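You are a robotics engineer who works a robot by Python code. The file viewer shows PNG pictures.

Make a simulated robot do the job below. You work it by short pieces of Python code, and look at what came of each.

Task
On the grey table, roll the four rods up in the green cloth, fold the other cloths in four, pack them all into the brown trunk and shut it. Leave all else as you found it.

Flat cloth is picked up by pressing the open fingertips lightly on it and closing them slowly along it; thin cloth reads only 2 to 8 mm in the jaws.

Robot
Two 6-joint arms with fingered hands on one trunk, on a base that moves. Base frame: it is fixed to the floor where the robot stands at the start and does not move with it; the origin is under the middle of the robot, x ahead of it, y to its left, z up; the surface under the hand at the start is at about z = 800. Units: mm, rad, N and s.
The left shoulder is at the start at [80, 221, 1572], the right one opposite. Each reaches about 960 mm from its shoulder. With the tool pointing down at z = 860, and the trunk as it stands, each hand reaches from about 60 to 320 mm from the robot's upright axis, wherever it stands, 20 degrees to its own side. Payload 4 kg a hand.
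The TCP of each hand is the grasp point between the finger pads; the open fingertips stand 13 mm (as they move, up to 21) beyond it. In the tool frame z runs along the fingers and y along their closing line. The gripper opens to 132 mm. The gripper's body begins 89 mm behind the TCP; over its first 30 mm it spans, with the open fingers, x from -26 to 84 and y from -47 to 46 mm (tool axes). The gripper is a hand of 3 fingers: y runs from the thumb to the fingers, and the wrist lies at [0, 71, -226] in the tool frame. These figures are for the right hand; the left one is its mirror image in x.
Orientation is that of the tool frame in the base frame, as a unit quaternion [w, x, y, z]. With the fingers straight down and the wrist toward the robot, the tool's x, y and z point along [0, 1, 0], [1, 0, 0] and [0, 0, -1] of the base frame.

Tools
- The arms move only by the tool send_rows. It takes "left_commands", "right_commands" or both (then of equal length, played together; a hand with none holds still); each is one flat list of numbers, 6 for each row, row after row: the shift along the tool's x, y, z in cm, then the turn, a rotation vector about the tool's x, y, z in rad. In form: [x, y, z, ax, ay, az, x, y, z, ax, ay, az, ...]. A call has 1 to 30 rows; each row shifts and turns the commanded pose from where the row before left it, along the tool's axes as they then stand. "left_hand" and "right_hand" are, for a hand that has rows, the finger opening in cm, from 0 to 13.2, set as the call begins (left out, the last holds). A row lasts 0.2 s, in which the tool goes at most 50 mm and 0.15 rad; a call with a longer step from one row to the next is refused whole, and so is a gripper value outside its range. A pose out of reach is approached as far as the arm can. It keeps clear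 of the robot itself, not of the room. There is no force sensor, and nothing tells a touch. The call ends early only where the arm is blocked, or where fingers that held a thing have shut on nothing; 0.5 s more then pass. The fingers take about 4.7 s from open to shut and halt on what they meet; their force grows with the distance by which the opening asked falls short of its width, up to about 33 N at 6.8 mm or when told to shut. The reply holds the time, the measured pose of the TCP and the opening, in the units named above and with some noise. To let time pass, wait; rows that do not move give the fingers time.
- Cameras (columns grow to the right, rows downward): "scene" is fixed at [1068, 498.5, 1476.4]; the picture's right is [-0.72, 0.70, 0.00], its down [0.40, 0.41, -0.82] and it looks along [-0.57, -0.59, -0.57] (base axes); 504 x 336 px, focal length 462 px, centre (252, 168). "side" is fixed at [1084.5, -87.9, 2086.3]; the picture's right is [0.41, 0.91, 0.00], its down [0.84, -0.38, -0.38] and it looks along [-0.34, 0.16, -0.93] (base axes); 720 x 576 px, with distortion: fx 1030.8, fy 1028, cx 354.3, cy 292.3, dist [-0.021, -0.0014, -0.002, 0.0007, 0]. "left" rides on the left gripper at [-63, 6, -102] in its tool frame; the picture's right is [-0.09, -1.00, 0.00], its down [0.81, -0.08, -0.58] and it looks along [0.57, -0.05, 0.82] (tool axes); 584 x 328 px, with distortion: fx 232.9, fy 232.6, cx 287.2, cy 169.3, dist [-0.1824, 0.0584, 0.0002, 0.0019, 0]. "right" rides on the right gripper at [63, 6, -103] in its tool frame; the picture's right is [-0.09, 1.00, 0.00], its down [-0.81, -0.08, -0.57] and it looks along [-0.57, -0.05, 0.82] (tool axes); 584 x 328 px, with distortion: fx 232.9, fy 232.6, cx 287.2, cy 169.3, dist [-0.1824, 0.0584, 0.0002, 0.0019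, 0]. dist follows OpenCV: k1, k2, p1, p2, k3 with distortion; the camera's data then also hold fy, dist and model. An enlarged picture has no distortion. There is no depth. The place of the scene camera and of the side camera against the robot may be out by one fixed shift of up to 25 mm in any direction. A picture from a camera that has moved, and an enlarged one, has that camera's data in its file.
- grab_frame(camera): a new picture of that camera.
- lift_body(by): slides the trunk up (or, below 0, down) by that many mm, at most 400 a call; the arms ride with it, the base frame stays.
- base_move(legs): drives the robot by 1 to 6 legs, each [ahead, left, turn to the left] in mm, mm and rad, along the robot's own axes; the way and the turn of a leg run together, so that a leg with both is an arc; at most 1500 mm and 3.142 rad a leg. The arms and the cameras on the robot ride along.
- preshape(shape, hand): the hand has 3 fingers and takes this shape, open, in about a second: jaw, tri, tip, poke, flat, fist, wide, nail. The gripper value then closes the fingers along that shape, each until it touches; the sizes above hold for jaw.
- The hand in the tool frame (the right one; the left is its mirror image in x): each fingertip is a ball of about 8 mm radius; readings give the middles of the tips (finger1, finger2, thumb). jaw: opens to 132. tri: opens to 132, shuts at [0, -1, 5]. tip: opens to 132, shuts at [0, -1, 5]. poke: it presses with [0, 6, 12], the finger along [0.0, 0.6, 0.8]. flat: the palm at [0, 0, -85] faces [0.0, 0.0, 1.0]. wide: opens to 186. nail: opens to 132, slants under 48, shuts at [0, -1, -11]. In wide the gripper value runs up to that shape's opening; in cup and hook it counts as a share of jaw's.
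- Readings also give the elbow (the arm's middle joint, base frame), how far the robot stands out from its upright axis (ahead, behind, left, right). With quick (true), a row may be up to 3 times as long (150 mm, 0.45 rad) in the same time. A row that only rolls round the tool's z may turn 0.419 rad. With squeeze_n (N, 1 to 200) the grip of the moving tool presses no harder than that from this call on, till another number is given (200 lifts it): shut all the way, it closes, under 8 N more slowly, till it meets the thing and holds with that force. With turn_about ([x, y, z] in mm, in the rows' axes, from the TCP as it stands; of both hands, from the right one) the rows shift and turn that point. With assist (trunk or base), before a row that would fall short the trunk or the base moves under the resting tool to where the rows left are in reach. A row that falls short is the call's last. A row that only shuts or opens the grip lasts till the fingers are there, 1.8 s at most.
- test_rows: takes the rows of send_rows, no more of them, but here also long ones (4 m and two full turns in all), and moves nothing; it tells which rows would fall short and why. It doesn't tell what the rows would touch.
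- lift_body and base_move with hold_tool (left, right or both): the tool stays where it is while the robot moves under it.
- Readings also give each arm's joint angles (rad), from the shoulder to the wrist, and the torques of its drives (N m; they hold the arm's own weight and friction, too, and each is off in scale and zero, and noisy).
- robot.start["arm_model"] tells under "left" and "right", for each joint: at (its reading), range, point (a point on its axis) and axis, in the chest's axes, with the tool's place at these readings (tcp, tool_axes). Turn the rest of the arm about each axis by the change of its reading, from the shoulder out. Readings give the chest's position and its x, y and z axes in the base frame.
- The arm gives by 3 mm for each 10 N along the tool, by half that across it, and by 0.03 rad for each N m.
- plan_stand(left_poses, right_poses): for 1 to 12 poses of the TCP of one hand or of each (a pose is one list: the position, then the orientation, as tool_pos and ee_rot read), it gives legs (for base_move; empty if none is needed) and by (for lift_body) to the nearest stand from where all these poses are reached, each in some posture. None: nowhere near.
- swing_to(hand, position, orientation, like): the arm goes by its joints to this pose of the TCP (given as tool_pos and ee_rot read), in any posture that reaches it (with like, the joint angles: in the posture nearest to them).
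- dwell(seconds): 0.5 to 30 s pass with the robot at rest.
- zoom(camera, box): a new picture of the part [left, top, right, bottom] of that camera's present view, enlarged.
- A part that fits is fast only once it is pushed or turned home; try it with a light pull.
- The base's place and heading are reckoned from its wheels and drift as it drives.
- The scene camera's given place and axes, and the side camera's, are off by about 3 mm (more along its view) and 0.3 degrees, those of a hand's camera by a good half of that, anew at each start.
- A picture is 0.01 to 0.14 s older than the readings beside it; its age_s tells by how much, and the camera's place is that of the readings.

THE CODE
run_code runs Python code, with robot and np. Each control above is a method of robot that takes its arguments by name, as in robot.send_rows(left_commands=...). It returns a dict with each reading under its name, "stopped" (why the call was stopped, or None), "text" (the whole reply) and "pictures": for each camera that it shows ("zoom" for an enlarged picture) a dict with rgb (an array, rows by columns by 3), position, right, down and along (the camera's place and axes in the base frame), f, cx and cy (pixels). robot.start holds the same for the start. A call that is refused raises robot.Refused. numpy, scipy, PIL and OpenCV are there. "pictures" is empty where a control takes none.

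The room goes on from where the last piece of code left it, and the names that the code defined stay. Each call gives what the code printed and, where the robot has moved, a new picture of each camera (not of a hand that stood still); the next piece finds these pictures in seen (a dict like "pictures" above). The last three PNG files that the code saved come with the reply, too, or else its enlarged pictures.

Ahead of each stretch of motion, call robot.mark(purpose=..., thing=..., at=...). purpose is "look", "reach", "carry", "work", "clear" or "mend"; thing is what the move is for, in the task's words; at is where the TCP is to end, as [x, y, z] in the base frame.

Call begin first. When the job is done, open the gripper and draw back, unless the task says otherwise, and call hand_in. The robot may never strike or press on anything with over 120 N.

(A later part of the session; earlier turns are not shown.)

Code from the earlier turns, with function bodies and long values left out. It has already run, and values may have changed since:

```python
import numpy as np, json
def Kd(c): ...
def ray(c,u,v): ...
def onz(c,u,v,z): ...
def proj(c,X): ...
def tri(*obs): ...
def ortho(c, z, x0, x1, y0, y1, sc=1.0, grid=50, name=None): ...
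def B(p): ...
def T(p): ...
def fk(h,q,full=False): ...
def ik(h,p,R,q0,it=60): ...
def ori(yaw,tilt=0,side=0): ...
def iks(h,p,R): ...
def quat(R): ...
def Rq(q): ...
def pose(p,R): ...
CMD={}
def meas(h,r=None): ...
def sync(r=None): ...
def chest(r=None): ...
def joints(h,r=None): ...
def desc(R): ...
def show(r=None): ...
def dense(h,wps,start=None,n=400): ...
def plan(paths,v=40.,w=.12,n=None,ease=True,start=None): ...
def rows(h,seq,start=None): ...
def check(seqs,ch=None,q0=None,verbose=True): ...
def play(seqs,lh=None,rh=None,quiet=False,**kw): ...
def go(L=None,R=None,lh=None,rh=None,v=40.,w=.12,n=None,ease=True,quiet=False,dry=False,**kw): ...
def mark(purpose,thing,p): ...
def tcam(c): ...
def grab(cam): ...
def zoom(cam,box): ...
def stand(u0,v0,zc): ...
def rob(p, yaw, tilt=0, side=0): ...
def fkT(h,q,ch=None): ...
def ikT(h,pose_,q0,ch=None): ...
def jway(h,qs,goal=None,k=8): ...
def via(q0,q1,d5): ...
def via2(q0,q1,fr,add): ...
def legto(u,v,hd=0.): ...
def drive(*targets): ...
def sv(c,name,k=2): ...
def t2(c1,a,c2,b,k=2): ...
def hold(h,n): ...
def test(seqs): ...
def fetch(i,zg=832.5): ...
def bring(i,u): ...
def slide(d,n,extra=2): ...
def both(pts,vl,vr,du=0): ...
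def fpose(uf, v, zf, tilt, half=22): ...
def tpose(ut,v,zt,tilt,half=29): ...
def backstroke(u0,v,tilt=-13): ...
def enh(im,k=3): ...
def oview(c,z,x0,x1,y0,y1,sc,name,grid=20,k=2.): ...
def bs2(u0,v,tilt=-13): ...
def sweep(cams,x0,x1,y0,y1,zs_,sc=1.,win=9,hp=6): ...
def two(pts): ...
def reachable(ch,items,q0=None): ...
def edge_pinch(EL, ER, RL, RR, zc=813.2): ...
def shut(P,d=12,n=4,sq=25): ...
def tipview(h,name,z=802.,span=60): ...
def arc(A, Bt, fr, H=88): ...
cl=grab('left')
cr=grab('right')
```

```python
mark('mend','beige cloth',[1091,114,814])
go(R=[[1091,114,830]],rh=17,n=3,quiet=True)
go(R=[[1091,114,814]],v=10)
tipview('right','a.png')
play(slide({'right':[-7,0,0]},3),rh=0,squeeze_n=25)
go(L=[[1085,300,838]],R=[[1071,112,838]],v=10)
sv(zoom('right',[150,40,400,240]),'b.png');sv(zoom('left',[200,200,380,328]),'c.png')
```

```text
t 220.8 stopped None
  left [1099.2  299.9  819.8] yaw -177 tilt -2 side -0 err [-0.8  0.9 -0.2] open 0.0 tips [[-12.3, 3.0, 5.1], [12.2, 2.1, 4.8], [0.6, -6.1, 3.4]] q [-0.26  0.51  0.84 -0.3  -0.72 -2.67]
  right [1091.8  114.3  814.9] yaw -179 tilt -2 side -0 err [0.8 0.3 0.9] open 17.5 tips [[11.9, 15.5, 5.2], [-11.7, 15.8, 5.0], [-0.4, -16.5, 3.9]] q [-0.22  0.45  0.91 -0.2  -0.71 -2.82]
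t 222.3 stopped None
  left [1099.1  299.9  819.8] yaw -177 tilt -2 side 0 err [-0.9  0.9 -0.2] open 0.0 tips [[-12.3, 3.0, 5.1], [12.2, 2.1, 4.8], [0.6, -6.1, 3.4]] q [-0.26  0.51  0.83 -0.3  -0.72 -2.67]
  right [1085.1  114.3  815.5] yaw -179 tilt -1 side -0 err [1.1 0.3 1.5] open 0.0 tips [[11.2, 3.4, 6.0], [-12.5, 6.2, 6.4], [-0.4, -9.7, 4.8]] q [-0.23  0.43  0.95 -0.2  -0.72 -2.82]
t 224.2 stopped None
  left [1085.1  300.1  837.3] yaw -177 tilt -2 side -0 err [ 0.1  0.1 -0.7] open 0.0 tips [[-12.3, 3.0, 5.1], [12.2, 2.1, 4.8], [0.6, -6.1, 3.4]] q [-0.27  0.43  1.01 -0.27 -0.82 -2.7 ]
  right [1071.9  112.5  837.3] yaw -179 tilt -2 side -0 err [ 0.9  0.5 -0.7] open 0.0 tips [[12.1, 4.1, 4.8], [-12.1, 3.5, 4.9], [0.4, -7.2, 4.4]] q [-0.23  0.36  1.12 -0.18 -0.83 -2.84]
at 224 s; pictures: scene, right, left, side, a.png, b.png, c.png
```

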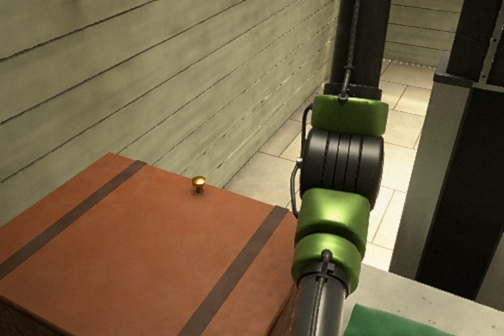

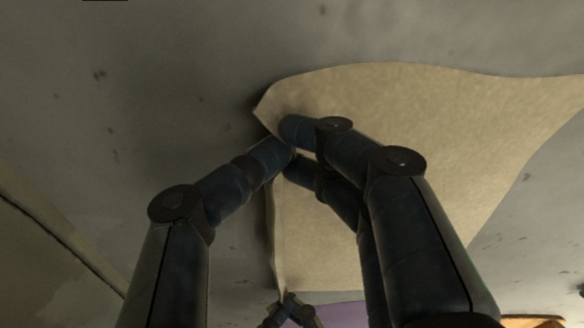

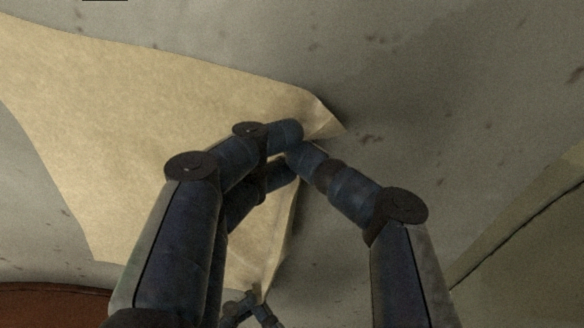

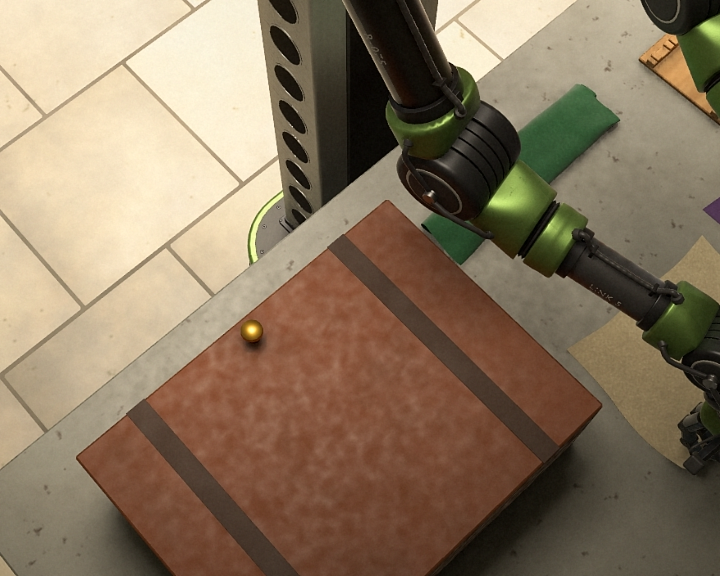

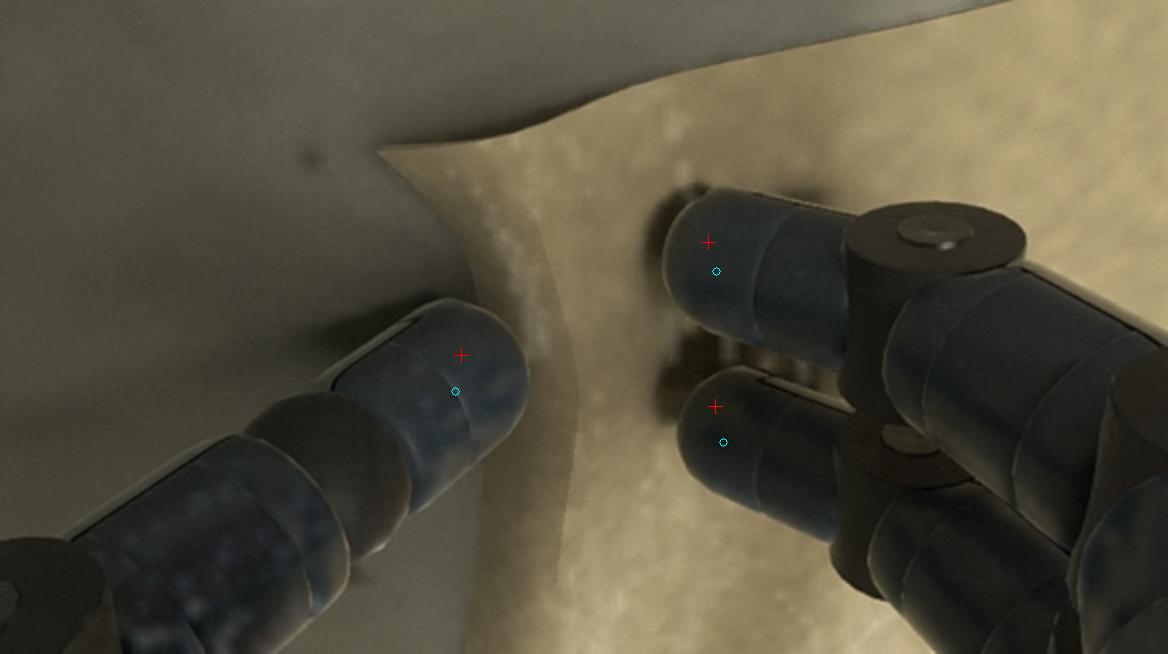

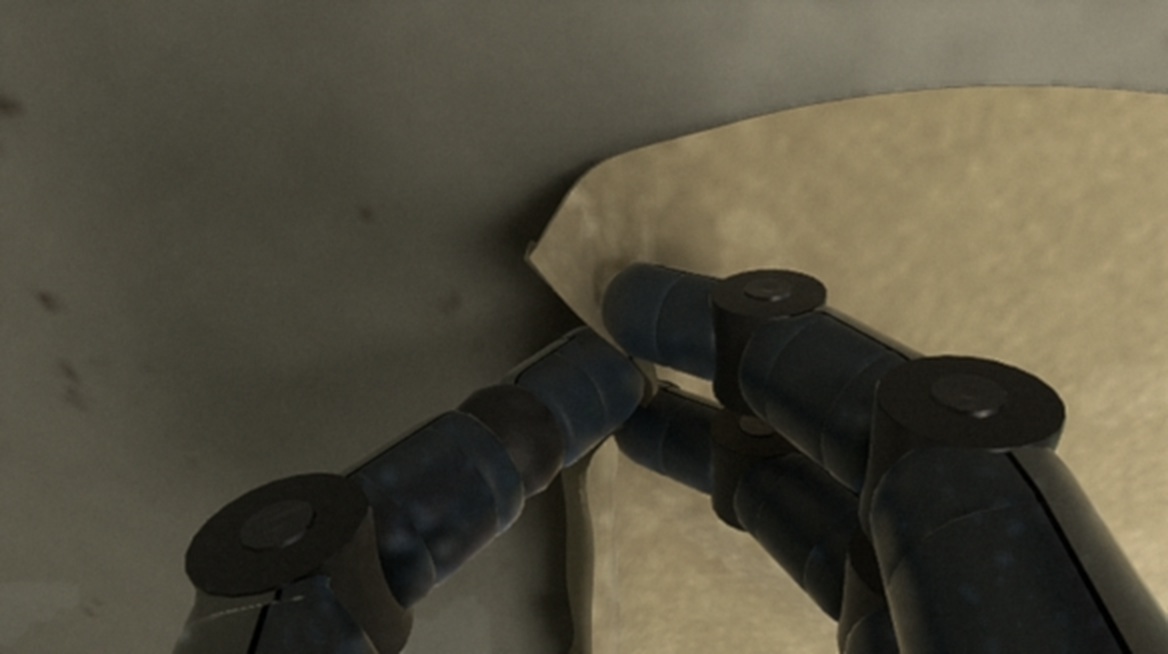

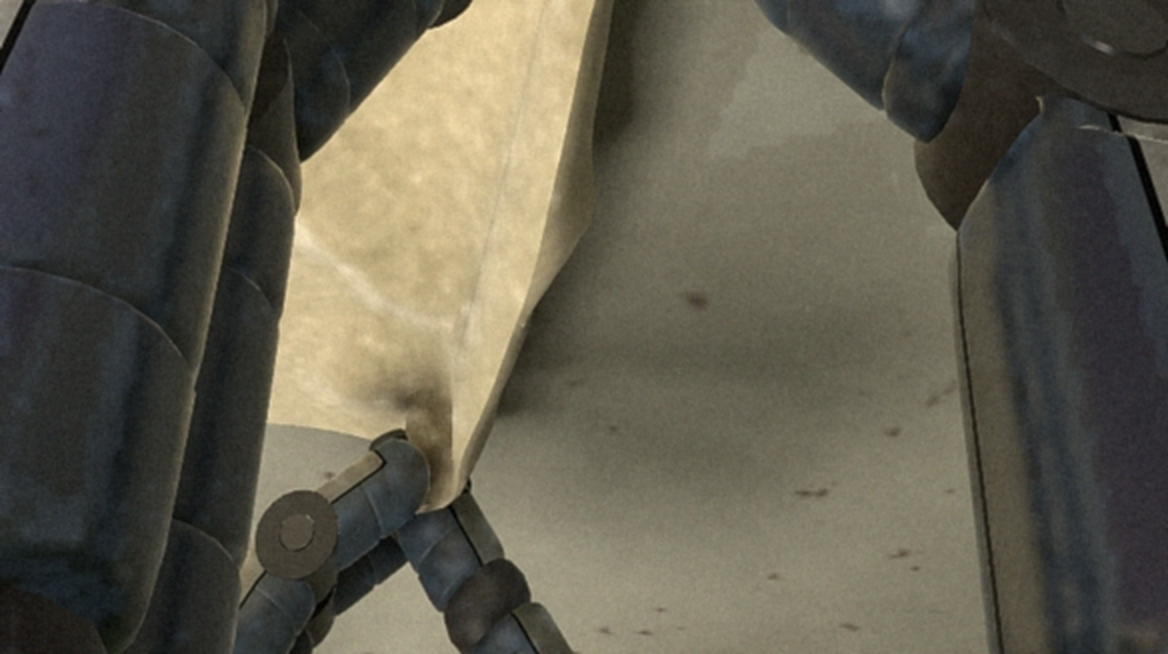

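```python
mark('work','beige cloth',[895,316,821])
go(L=[[1058,302,864],[1015,306,872],[972,310,864]],R=[[1043,115,864],[1000,119,872],[957,123,864]],v=20)
cl=grab('left');cr=grab('right')
oview(cl,802,820,1080,40,400,3,'a.png',10,.3);oview(cr,802,820,1080,40,400,3,'b.png',10,.3);
```

```text
t 226.5 stopped None
  left [972.1 310.4 863.6] yaw -177 tilt -2 side 0 err [ 0.1  0.4 -0.4] open 0.0 tips [[-12.3, 3.0, 5.1], [12.2, 2.1, 4.8], [0.6, -6.1, 3.4]] q [-0.32  0.09  1.56 -0.26 -1.03 -2.71]
  right [957.5 123.5 863.6] yaw -179 tilt -2 side -0 err [ 0.5  0.5 -0.4] open 0.0 tips [[12.1, 4.1, 4.8], [-12.1, 3.5, 4.9], [0.4, -7.2, 4.4]] q [-0.32  0.05  1.61 -0.22 -1.02 -2.78]
at 226 s; pictures: scene, right, left, side, a.png, b.png
```

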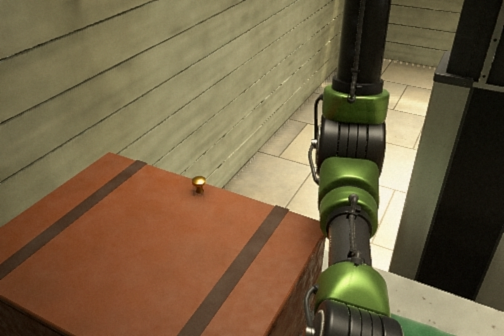

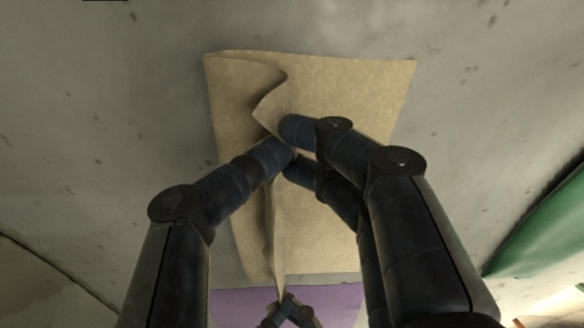

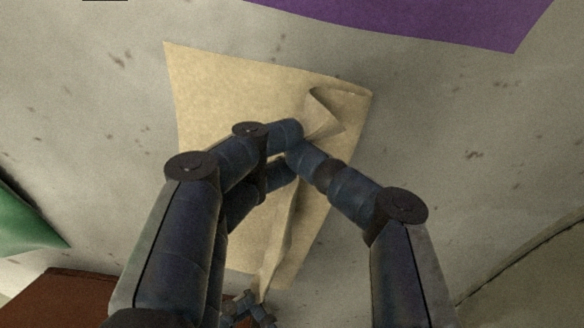

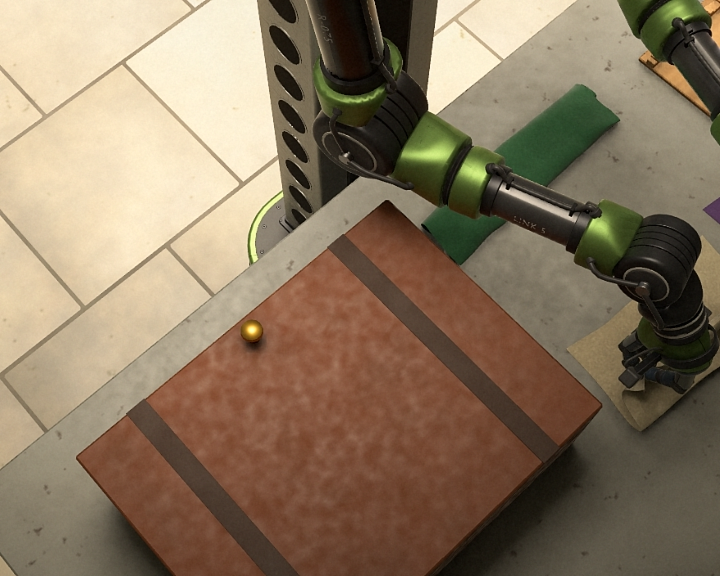

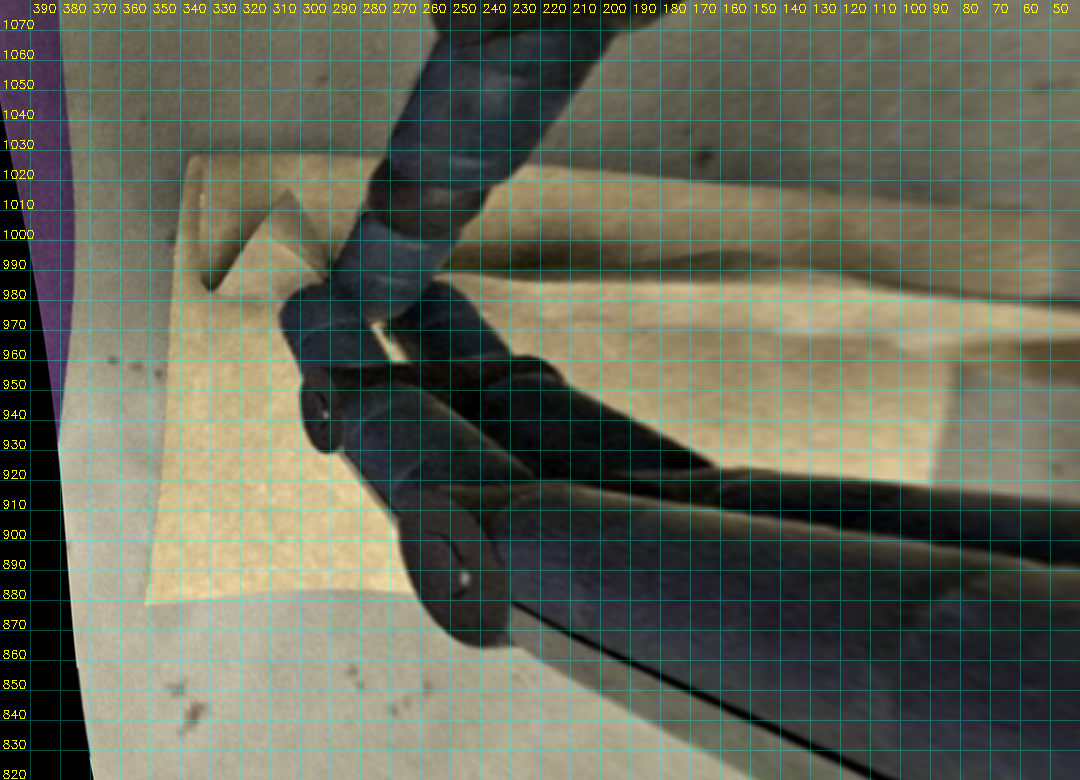

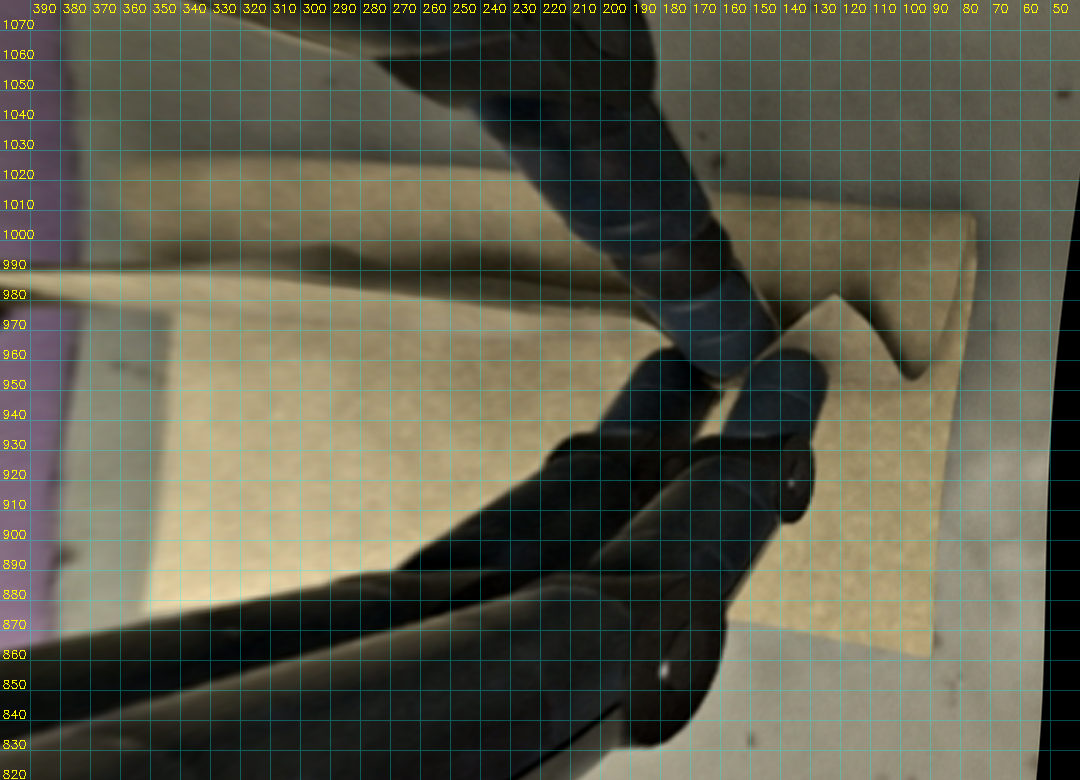

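```python
go(L=[[930,313.5,842],[901,315.5,821.5]],R=[[916,126,842],[887,128,821.5]],v=15,quiet=True)
def brush(dirs,openw=24,far=36,zb=818.5,up=40,v=9):
    W={}
    for h,d in dirs.items():
        d=np.array(d,float);p=CMD[h][0].copy()
        a=p+d*14;a[2]=zb;b=p+d*far;b[2]=zb;c=p+d*(far+4);c[2]=zb+up
        W[h]=[a,b,c]
    k={('lh' if h=='left' else 'rh'):openw for h in dirs}
    return play(plan(W,v=v),**k)
mark('clear','beige cloth',[860,316,860])
brush({'left':[-1,.05,0],'right':[-1,.05,0]})
cl=grab('left');cr=grab('right')
oview(cl,803,820,1080,40,400,3,'a.png',10,.5);oview(cr,803,820,1080,40,400,3,'b.png',10,.5);sv(zoom('side',[540,220,720,440]),'c.png',1.5)
```

```text
t 231.2 stopped None
  left [860.3 318.4 857.5] yaw -177 tilt -2 side 0 err [-0.7  0.9 -1. ] open 24.0 tips [[-12.2, 19.2, 4.9], [11.8, 19.7, 5.8], [0.6, -20.6, 3.7]] q [-0.41 -0.19  1.84 -0.32 -1.05 -2.61]
  right [847.1 130.1 857.4] yaw -179 tilt -2 side -0 err [ 0.1  0.1 -1.1] open 24.8 tips [[12.5, 19.4, 5.1], [-12.0, 19.6, 4.3], [-0.3, -20.7, 3.8]] q [-0.46 -0.22  1.86 -0.32 -1.04 -2.62]
at 231 s; pictures: scene, right, left, side, a.png, b.png, c.png
```

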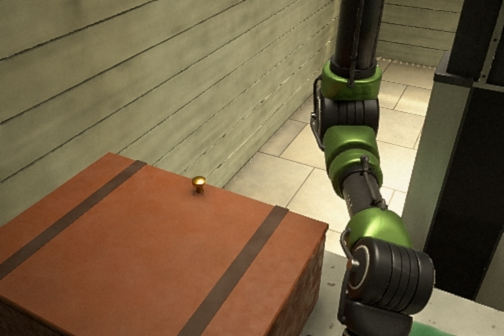

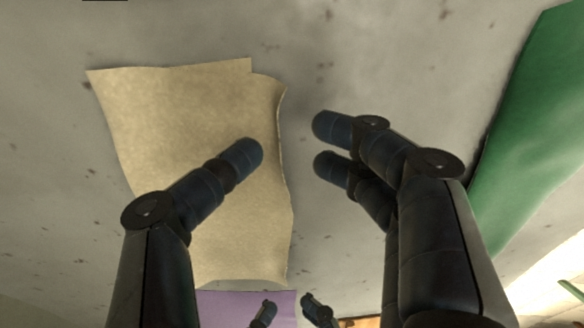

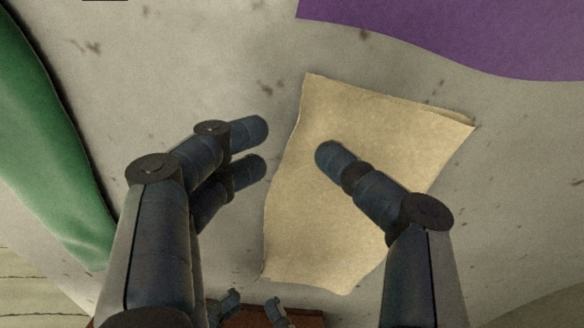

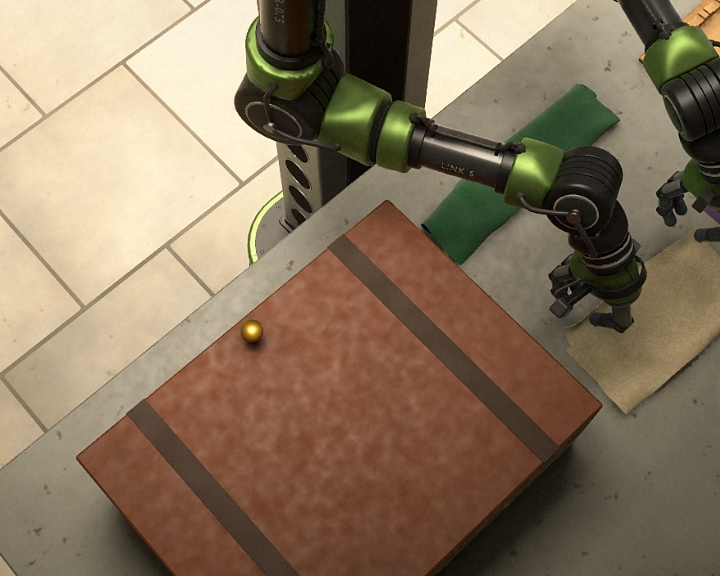

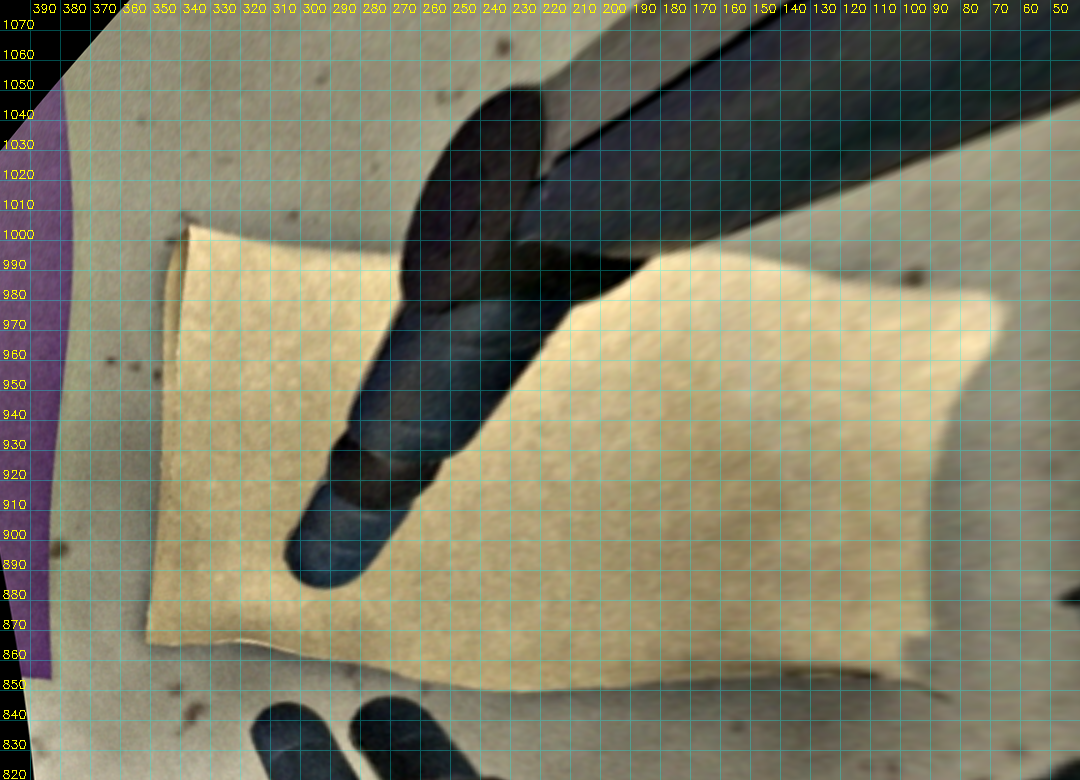

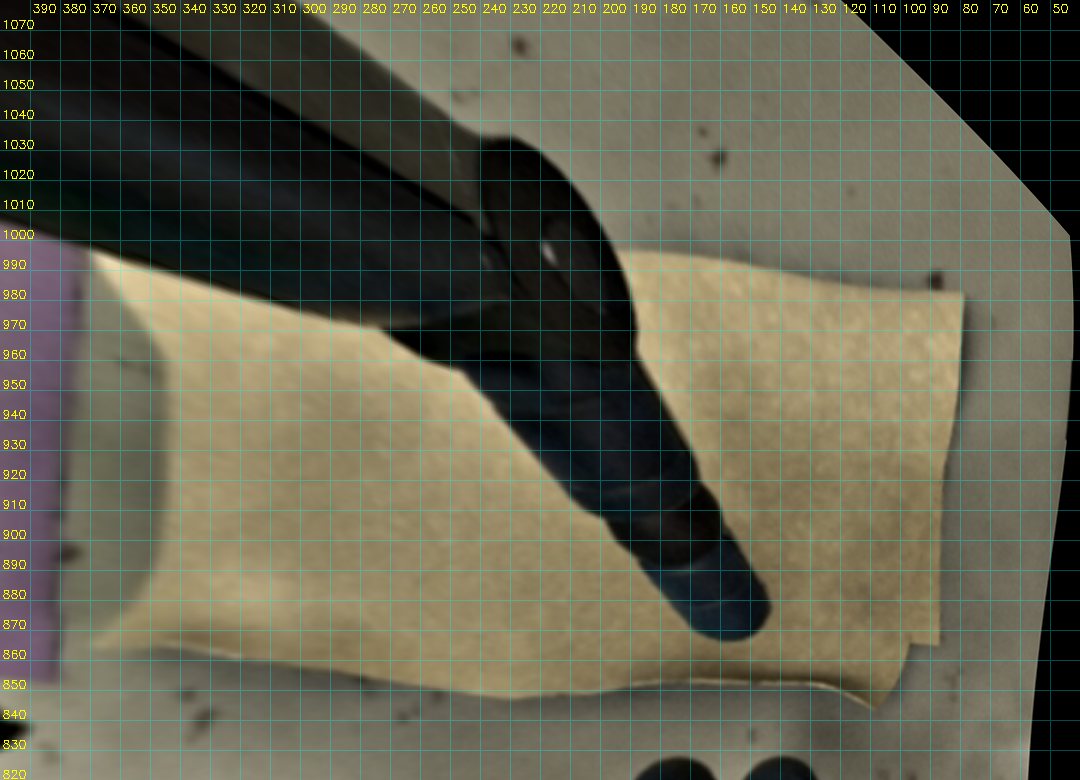

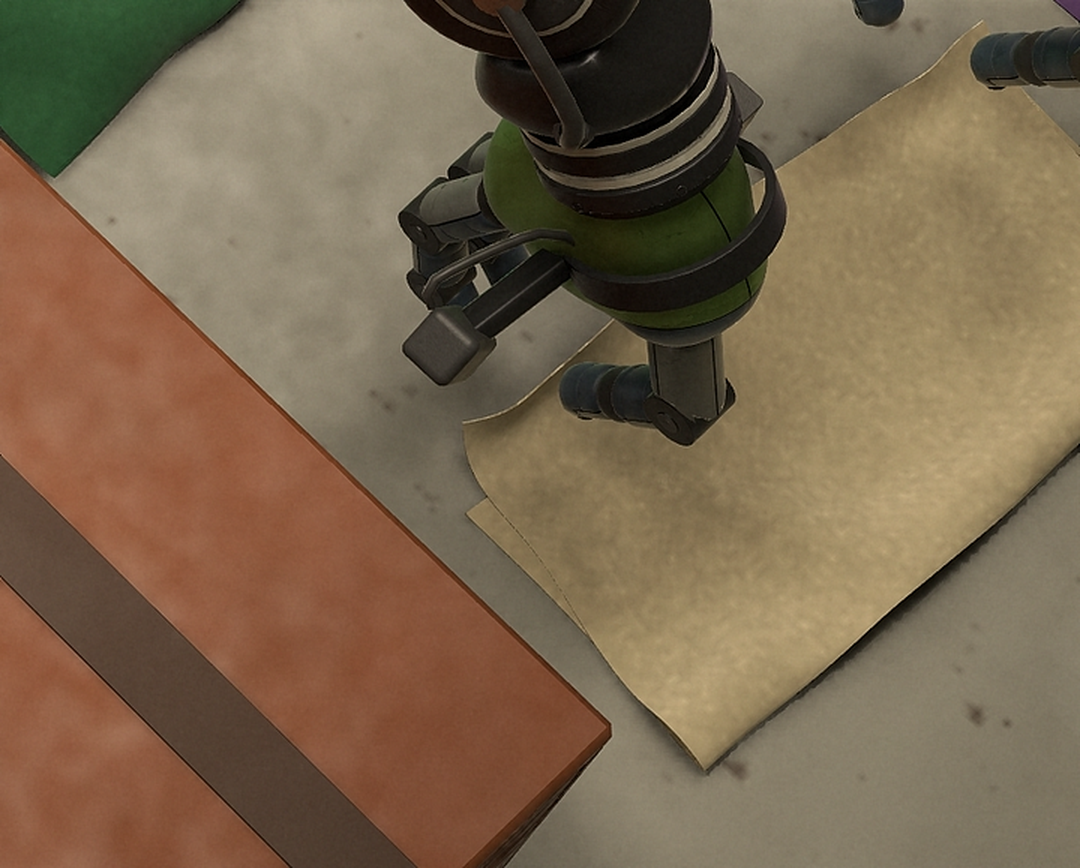

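```python
mark('mend','beige cloth',[965,290,816])
go(L=[[925,295,845],[942,290,826]],R=[[912,140,845],[932,145,826]],v=28,quiet=True)
go(L=[[943,290,815.6]],R=[[933,145,815.3]],v=8)
go(L=[[962,290,815.6]],R=[[954,144,815.3]],v=7)
cl=grab('left');cr=grab('right')
oview(cl,803,820,1080,40,400,3,'a.png',10,.5);oview(cr,803,820,1080,40,400,3,'b.png',10,.5);sv(zoom('side',[540,220,720,440]),'c.png',1.5)
```

```text
t 233.8 stopped None
  left [943.1 290.9 816.1] yaw -177 tilt -2 side 0 err [0.1 0.9 0.5] open 24.0 tips [[-12.2, 19.2, 4.9], [11.8, 19.7, 5.8], [0.6, -20.6, 3.7]] q [-0.39  0.05  1.47 -0.34 -0.92 -2.58]
  right [933.  145.1 815.5] yaw -179 tilt -2 side -0 err [-0.   0.1  0.2] open 24.8 tips [[12.5, 19.4, 5.1], [-12.0, 19.6, 4.3], [-0.3, -20.7, 3.8]] q [-0.4   0.02  1.5  -0.3  -0.91 -2.65]
t 235.7 stopped None
  left [962.1 291.  816. ] yaw -177 tilt -2 side -0 err [0.1 1.  0.4] open 25.0 tips [[-12.2, 19.2, 4.9], [11.8, 19.7, 5.8], [0.6, -20.6, 3.7]] q [-0.37  0.1   1.41 -0.33 -0.91 -2.6 ]
  right [954.  144.1 815.7] yaw -179 tilt -2 side -0 err [0.  0.1 0.4] open 22.8 tips [[12.5, 19.4, 5.1], [-12.0, 19.6, 4.3], [-1.1, -20.2, 4.3]] q [-0.37  0.07  1.44 -0.29 -0.89 -2.67]
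at 236 s; pictures: scene, right, left, side, a.png, b.png, c.png
```

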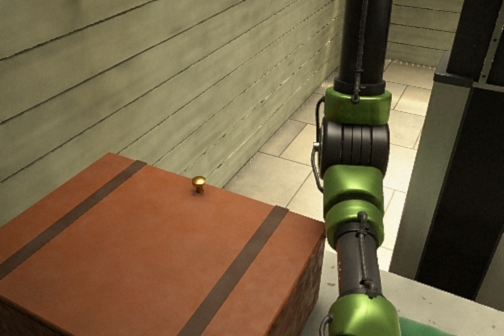

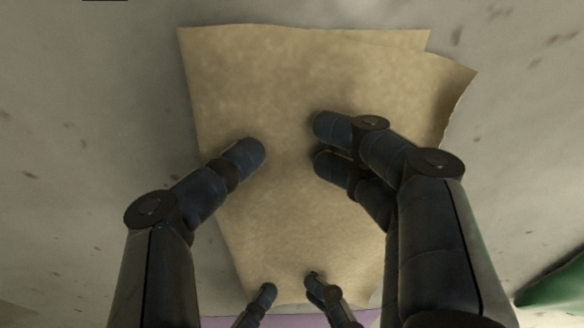

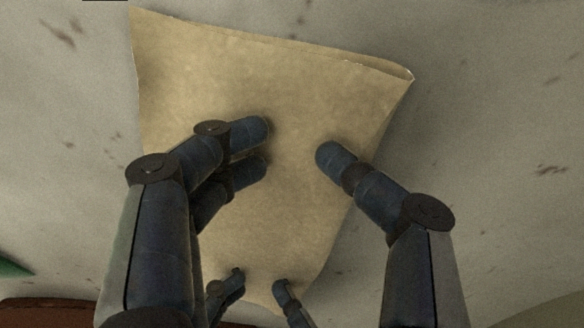

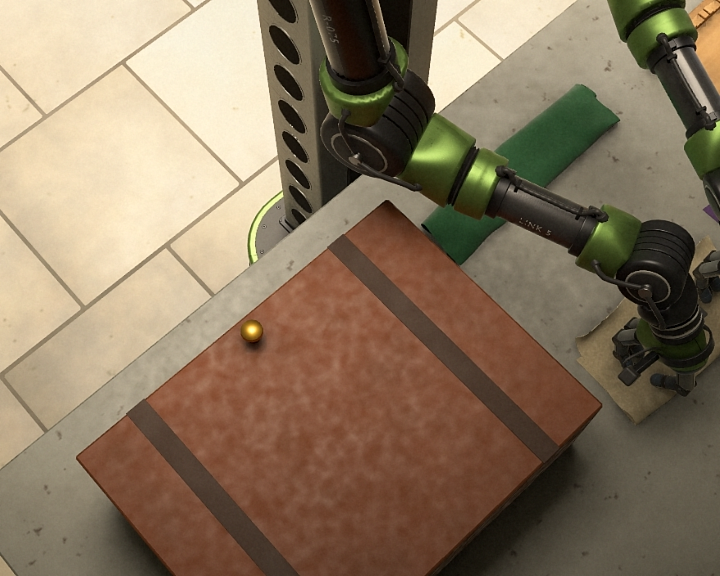

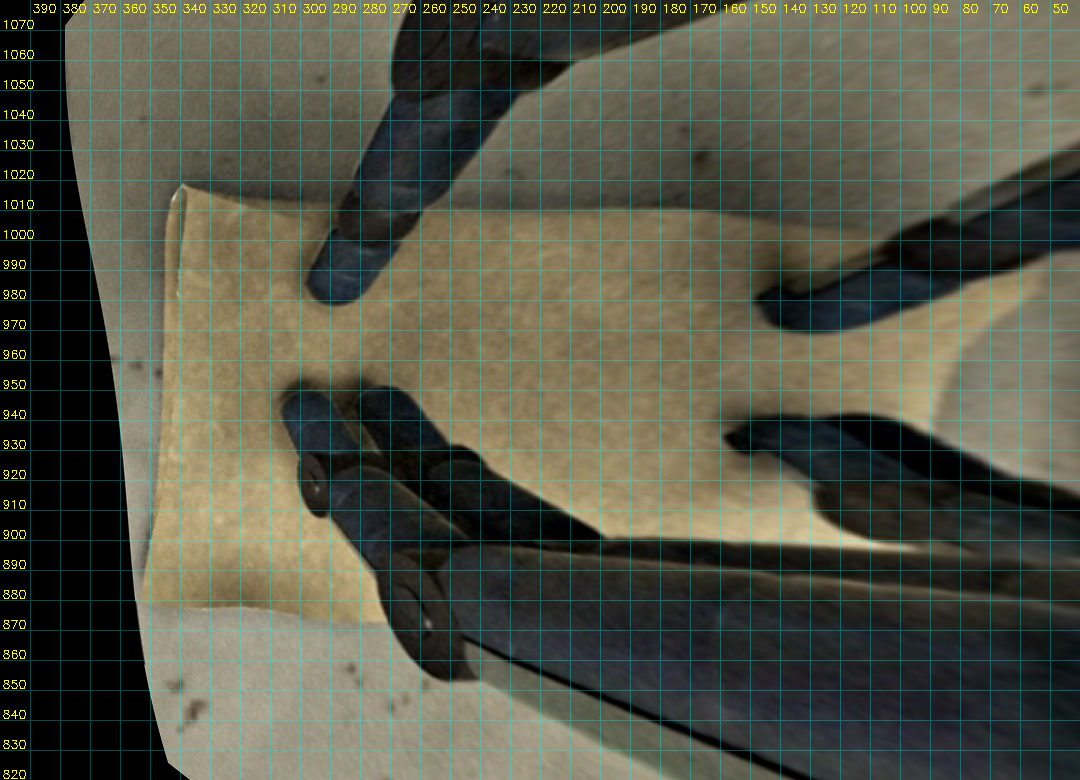

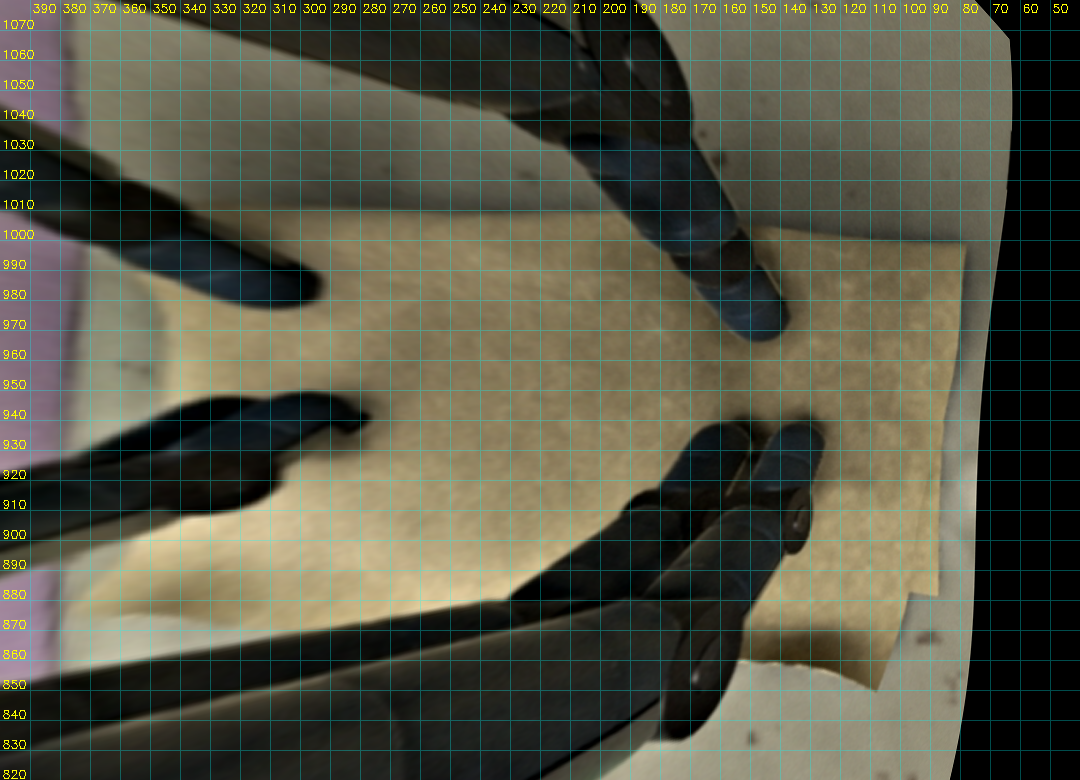

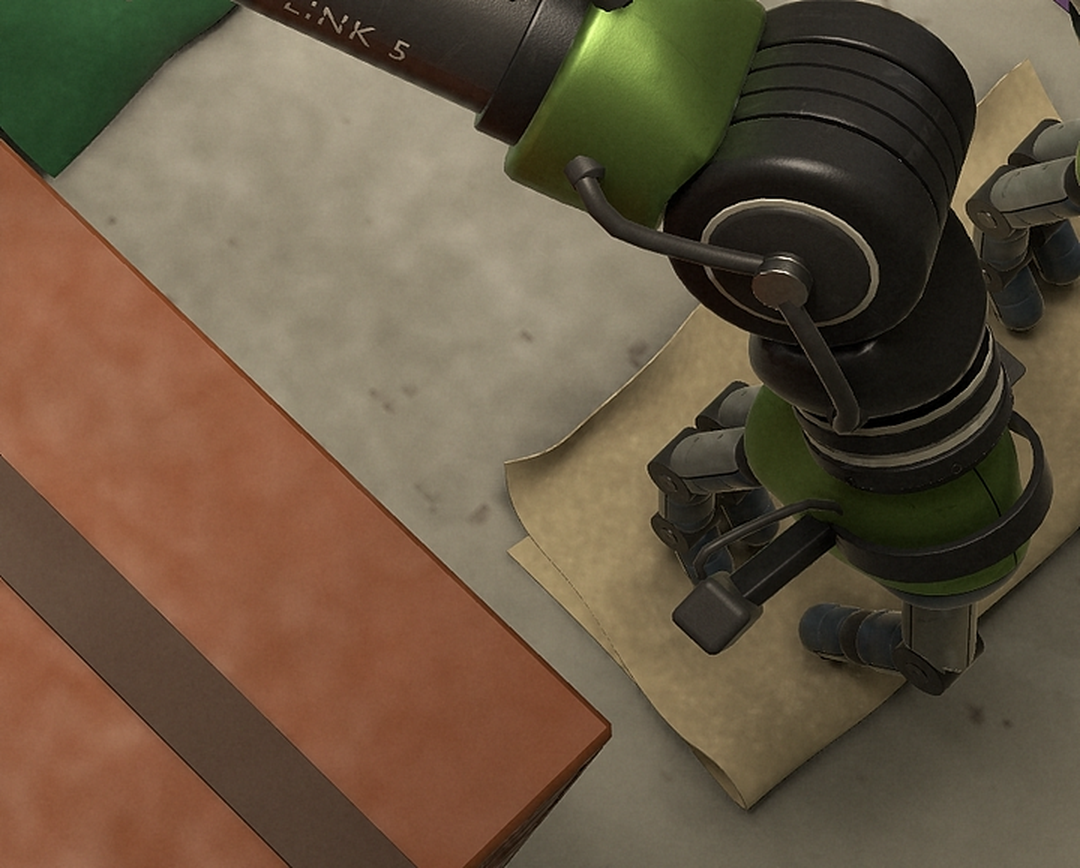

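```python
zs=zoom('side',[560,230,720,400]);sv(zs,'c.png',1.5)
zr_=zoom('right',[380,20,500,170]);sv(zr_,'b.png');zl_=zoom('left',[100,0,200,170]);sv(zl_,'a.png')
```

```text
at 236 s; pictures: c.png, b.png, a.png
```

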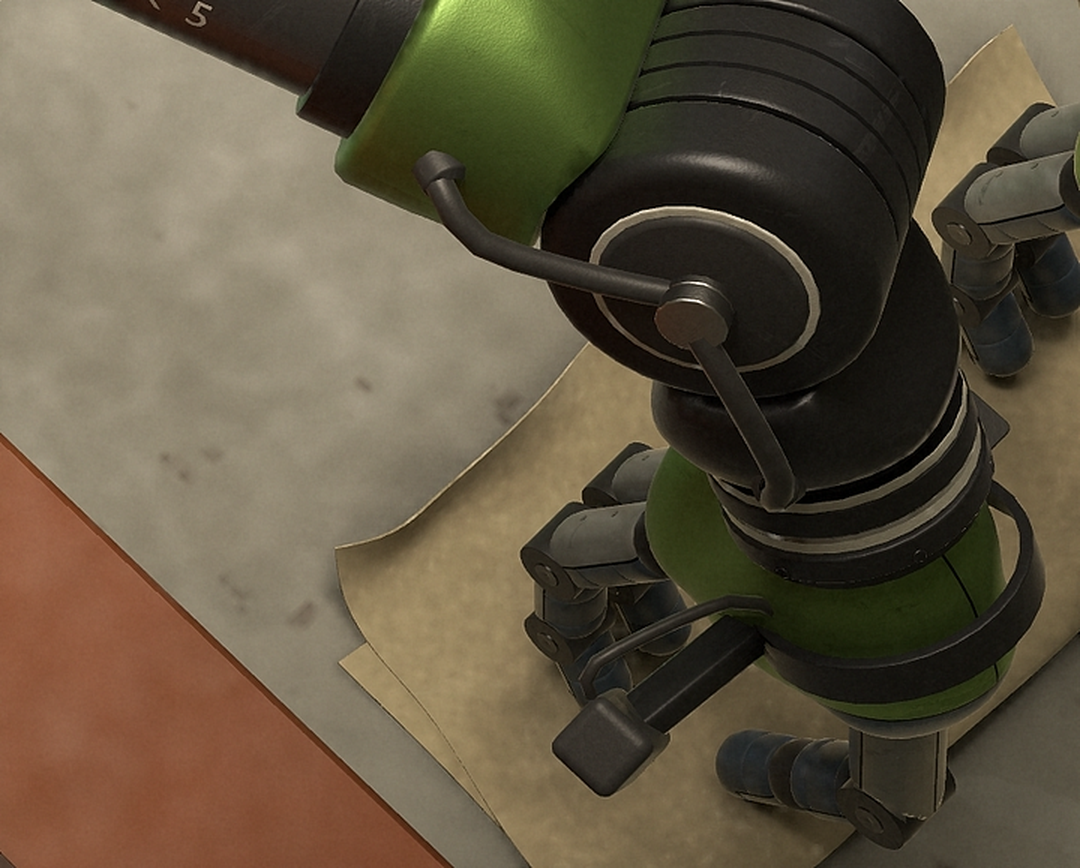

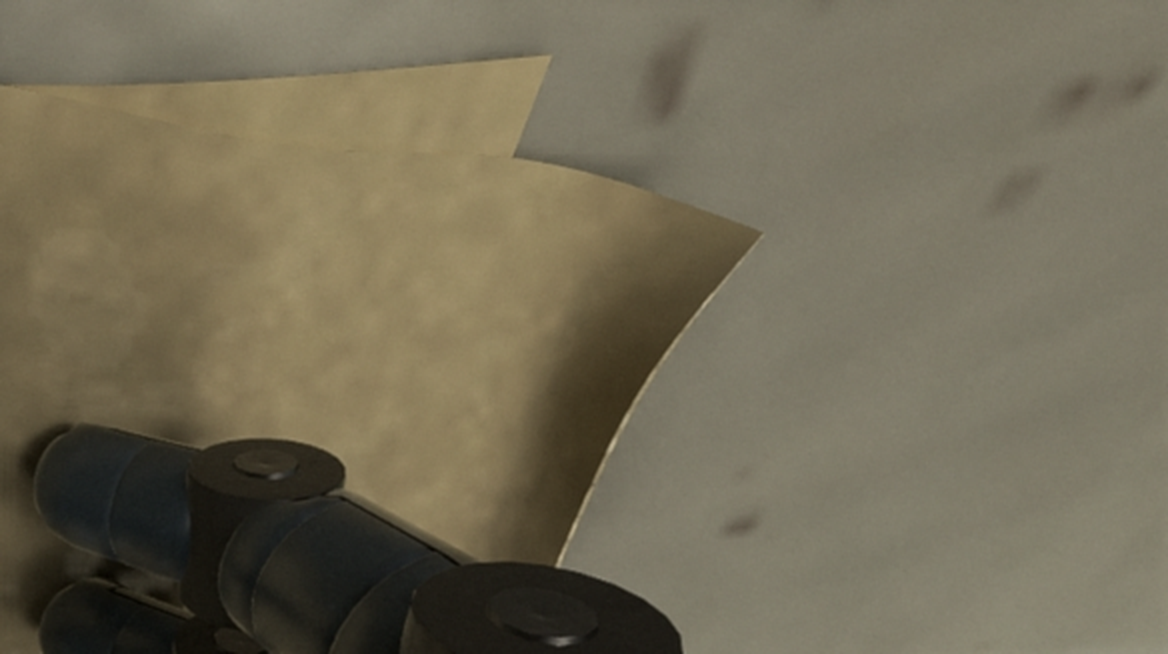

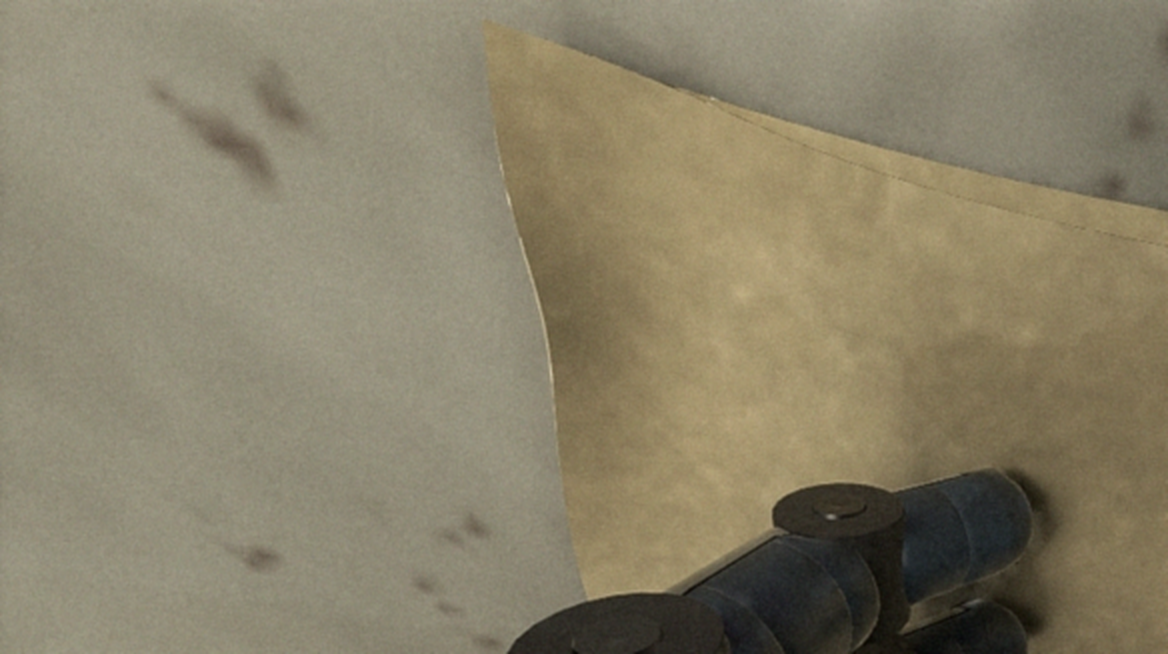

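```python
bot=onz(zr_,551/2,56/2,802.3);b2=onz(zs,339/1.5,662/1.5,802.3);off=bot-b2;print('bottom corner',bot.round(1),'side offset',off.round(1))
zs2=dict(zs);zs2['position']=zs['position']+off
print('top right corner',tri((zr_,764/2,233/2),(zs2,335/1.5,548/1.5)))
print('top left corner',tri((zl_,484/2,21/2),(zs2,1014/1.5,25/1.5)))
print('bottom left corner about',onz(zl_,675/2,88/2,802.3).round(1))
```

```text
bottom corner [880.6  87.5 802.3] side offset [-4.9  3.2  0. ]
top right corner (array([860. , 104.7, 815.5]), [0.4, 0.4])
top left corner (array([881.2, 353.2, 806.3]), [0.6, 0.6])
bottom left corner about [900.8 349.4 802.3]
at 236 s; pictures: none, as the robot has not moved
```

```python
mark('mend','beige cloth',[892,315,814])
go(L=[[955,294,835],[905,312,840],[892,315,826]],R=[[947,143,835],[890,136,842],[876,135,828]],lh=24,rh=24,v=24,quiet=True)
go(L=[[892,315,814.3]],R=[[876,135,814.3]],v=8,quiet=True)
play(slide({'left':[12,0,0],'right':[12,0,0]},4),lh=0,rh=0,squeeze_n=25)
go(L=[[918,315,836]],R=[[902,135,836]],v=10)
sv(zoom('left',[160,20,420,240]),'a.png');sv(zoom('right',[160,20,420,240]),'b.png');sv(zoom('side',[540,220,720,440]),'c.png',1.5)
```

```text
t 241.2 stopped None
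  left [904.2 315.9 815.6] yaw -177 tilt -1 side -0 err [0.2 0.9 1.3] open 0.0 tips [[-11.9, 4.7, 6.1], [12.6, 3.7, 6.0], [-0.4, -4.9, 3.7]] q [-0.36 -0.08  1.6  -0.32 -0.92 -2.62]
  right [889.  135.2 815.5] yaw -179 tilt -1 side -0 err [1.  0.2 1.2] open 0.0 tips [[11.9, 2.4, 5.1], [-12.4, 4.9, 6.4], [-0.2, -4.4, 4.0]] q [-0.42 -0.1   1.63 -0.31 -0.92 -2.62]
t 243.0 stopped None
  left [917.3 315.6 835.2] yaw -177 tilt -1 side -0 err [-0.7  0.6 -0.8] open 0.0 tips [[-11.7, 4.0, 5.0], [11.6, 3.7, 5.7], [-0.7, -4.4, 3.0]] q [-0.35 -0.05  1.64 -0.3  -0.98 -2.65]
  right [902.3 134.5 834.9] yaw -179 tilt -2 side -0 err [ 0.3 -0.5 -1.1] open 0.0 tips [[11.0, 2.4, 4.9], [-12.2, 3.4, 6.9], [0.1, -3.9, 3.7]] q [-0.4  -0.08  1.66 -0.29 -0.97 -2.66]
at 243 s; pictures: scene, right, left, side, a.png, b.png, c.png
```

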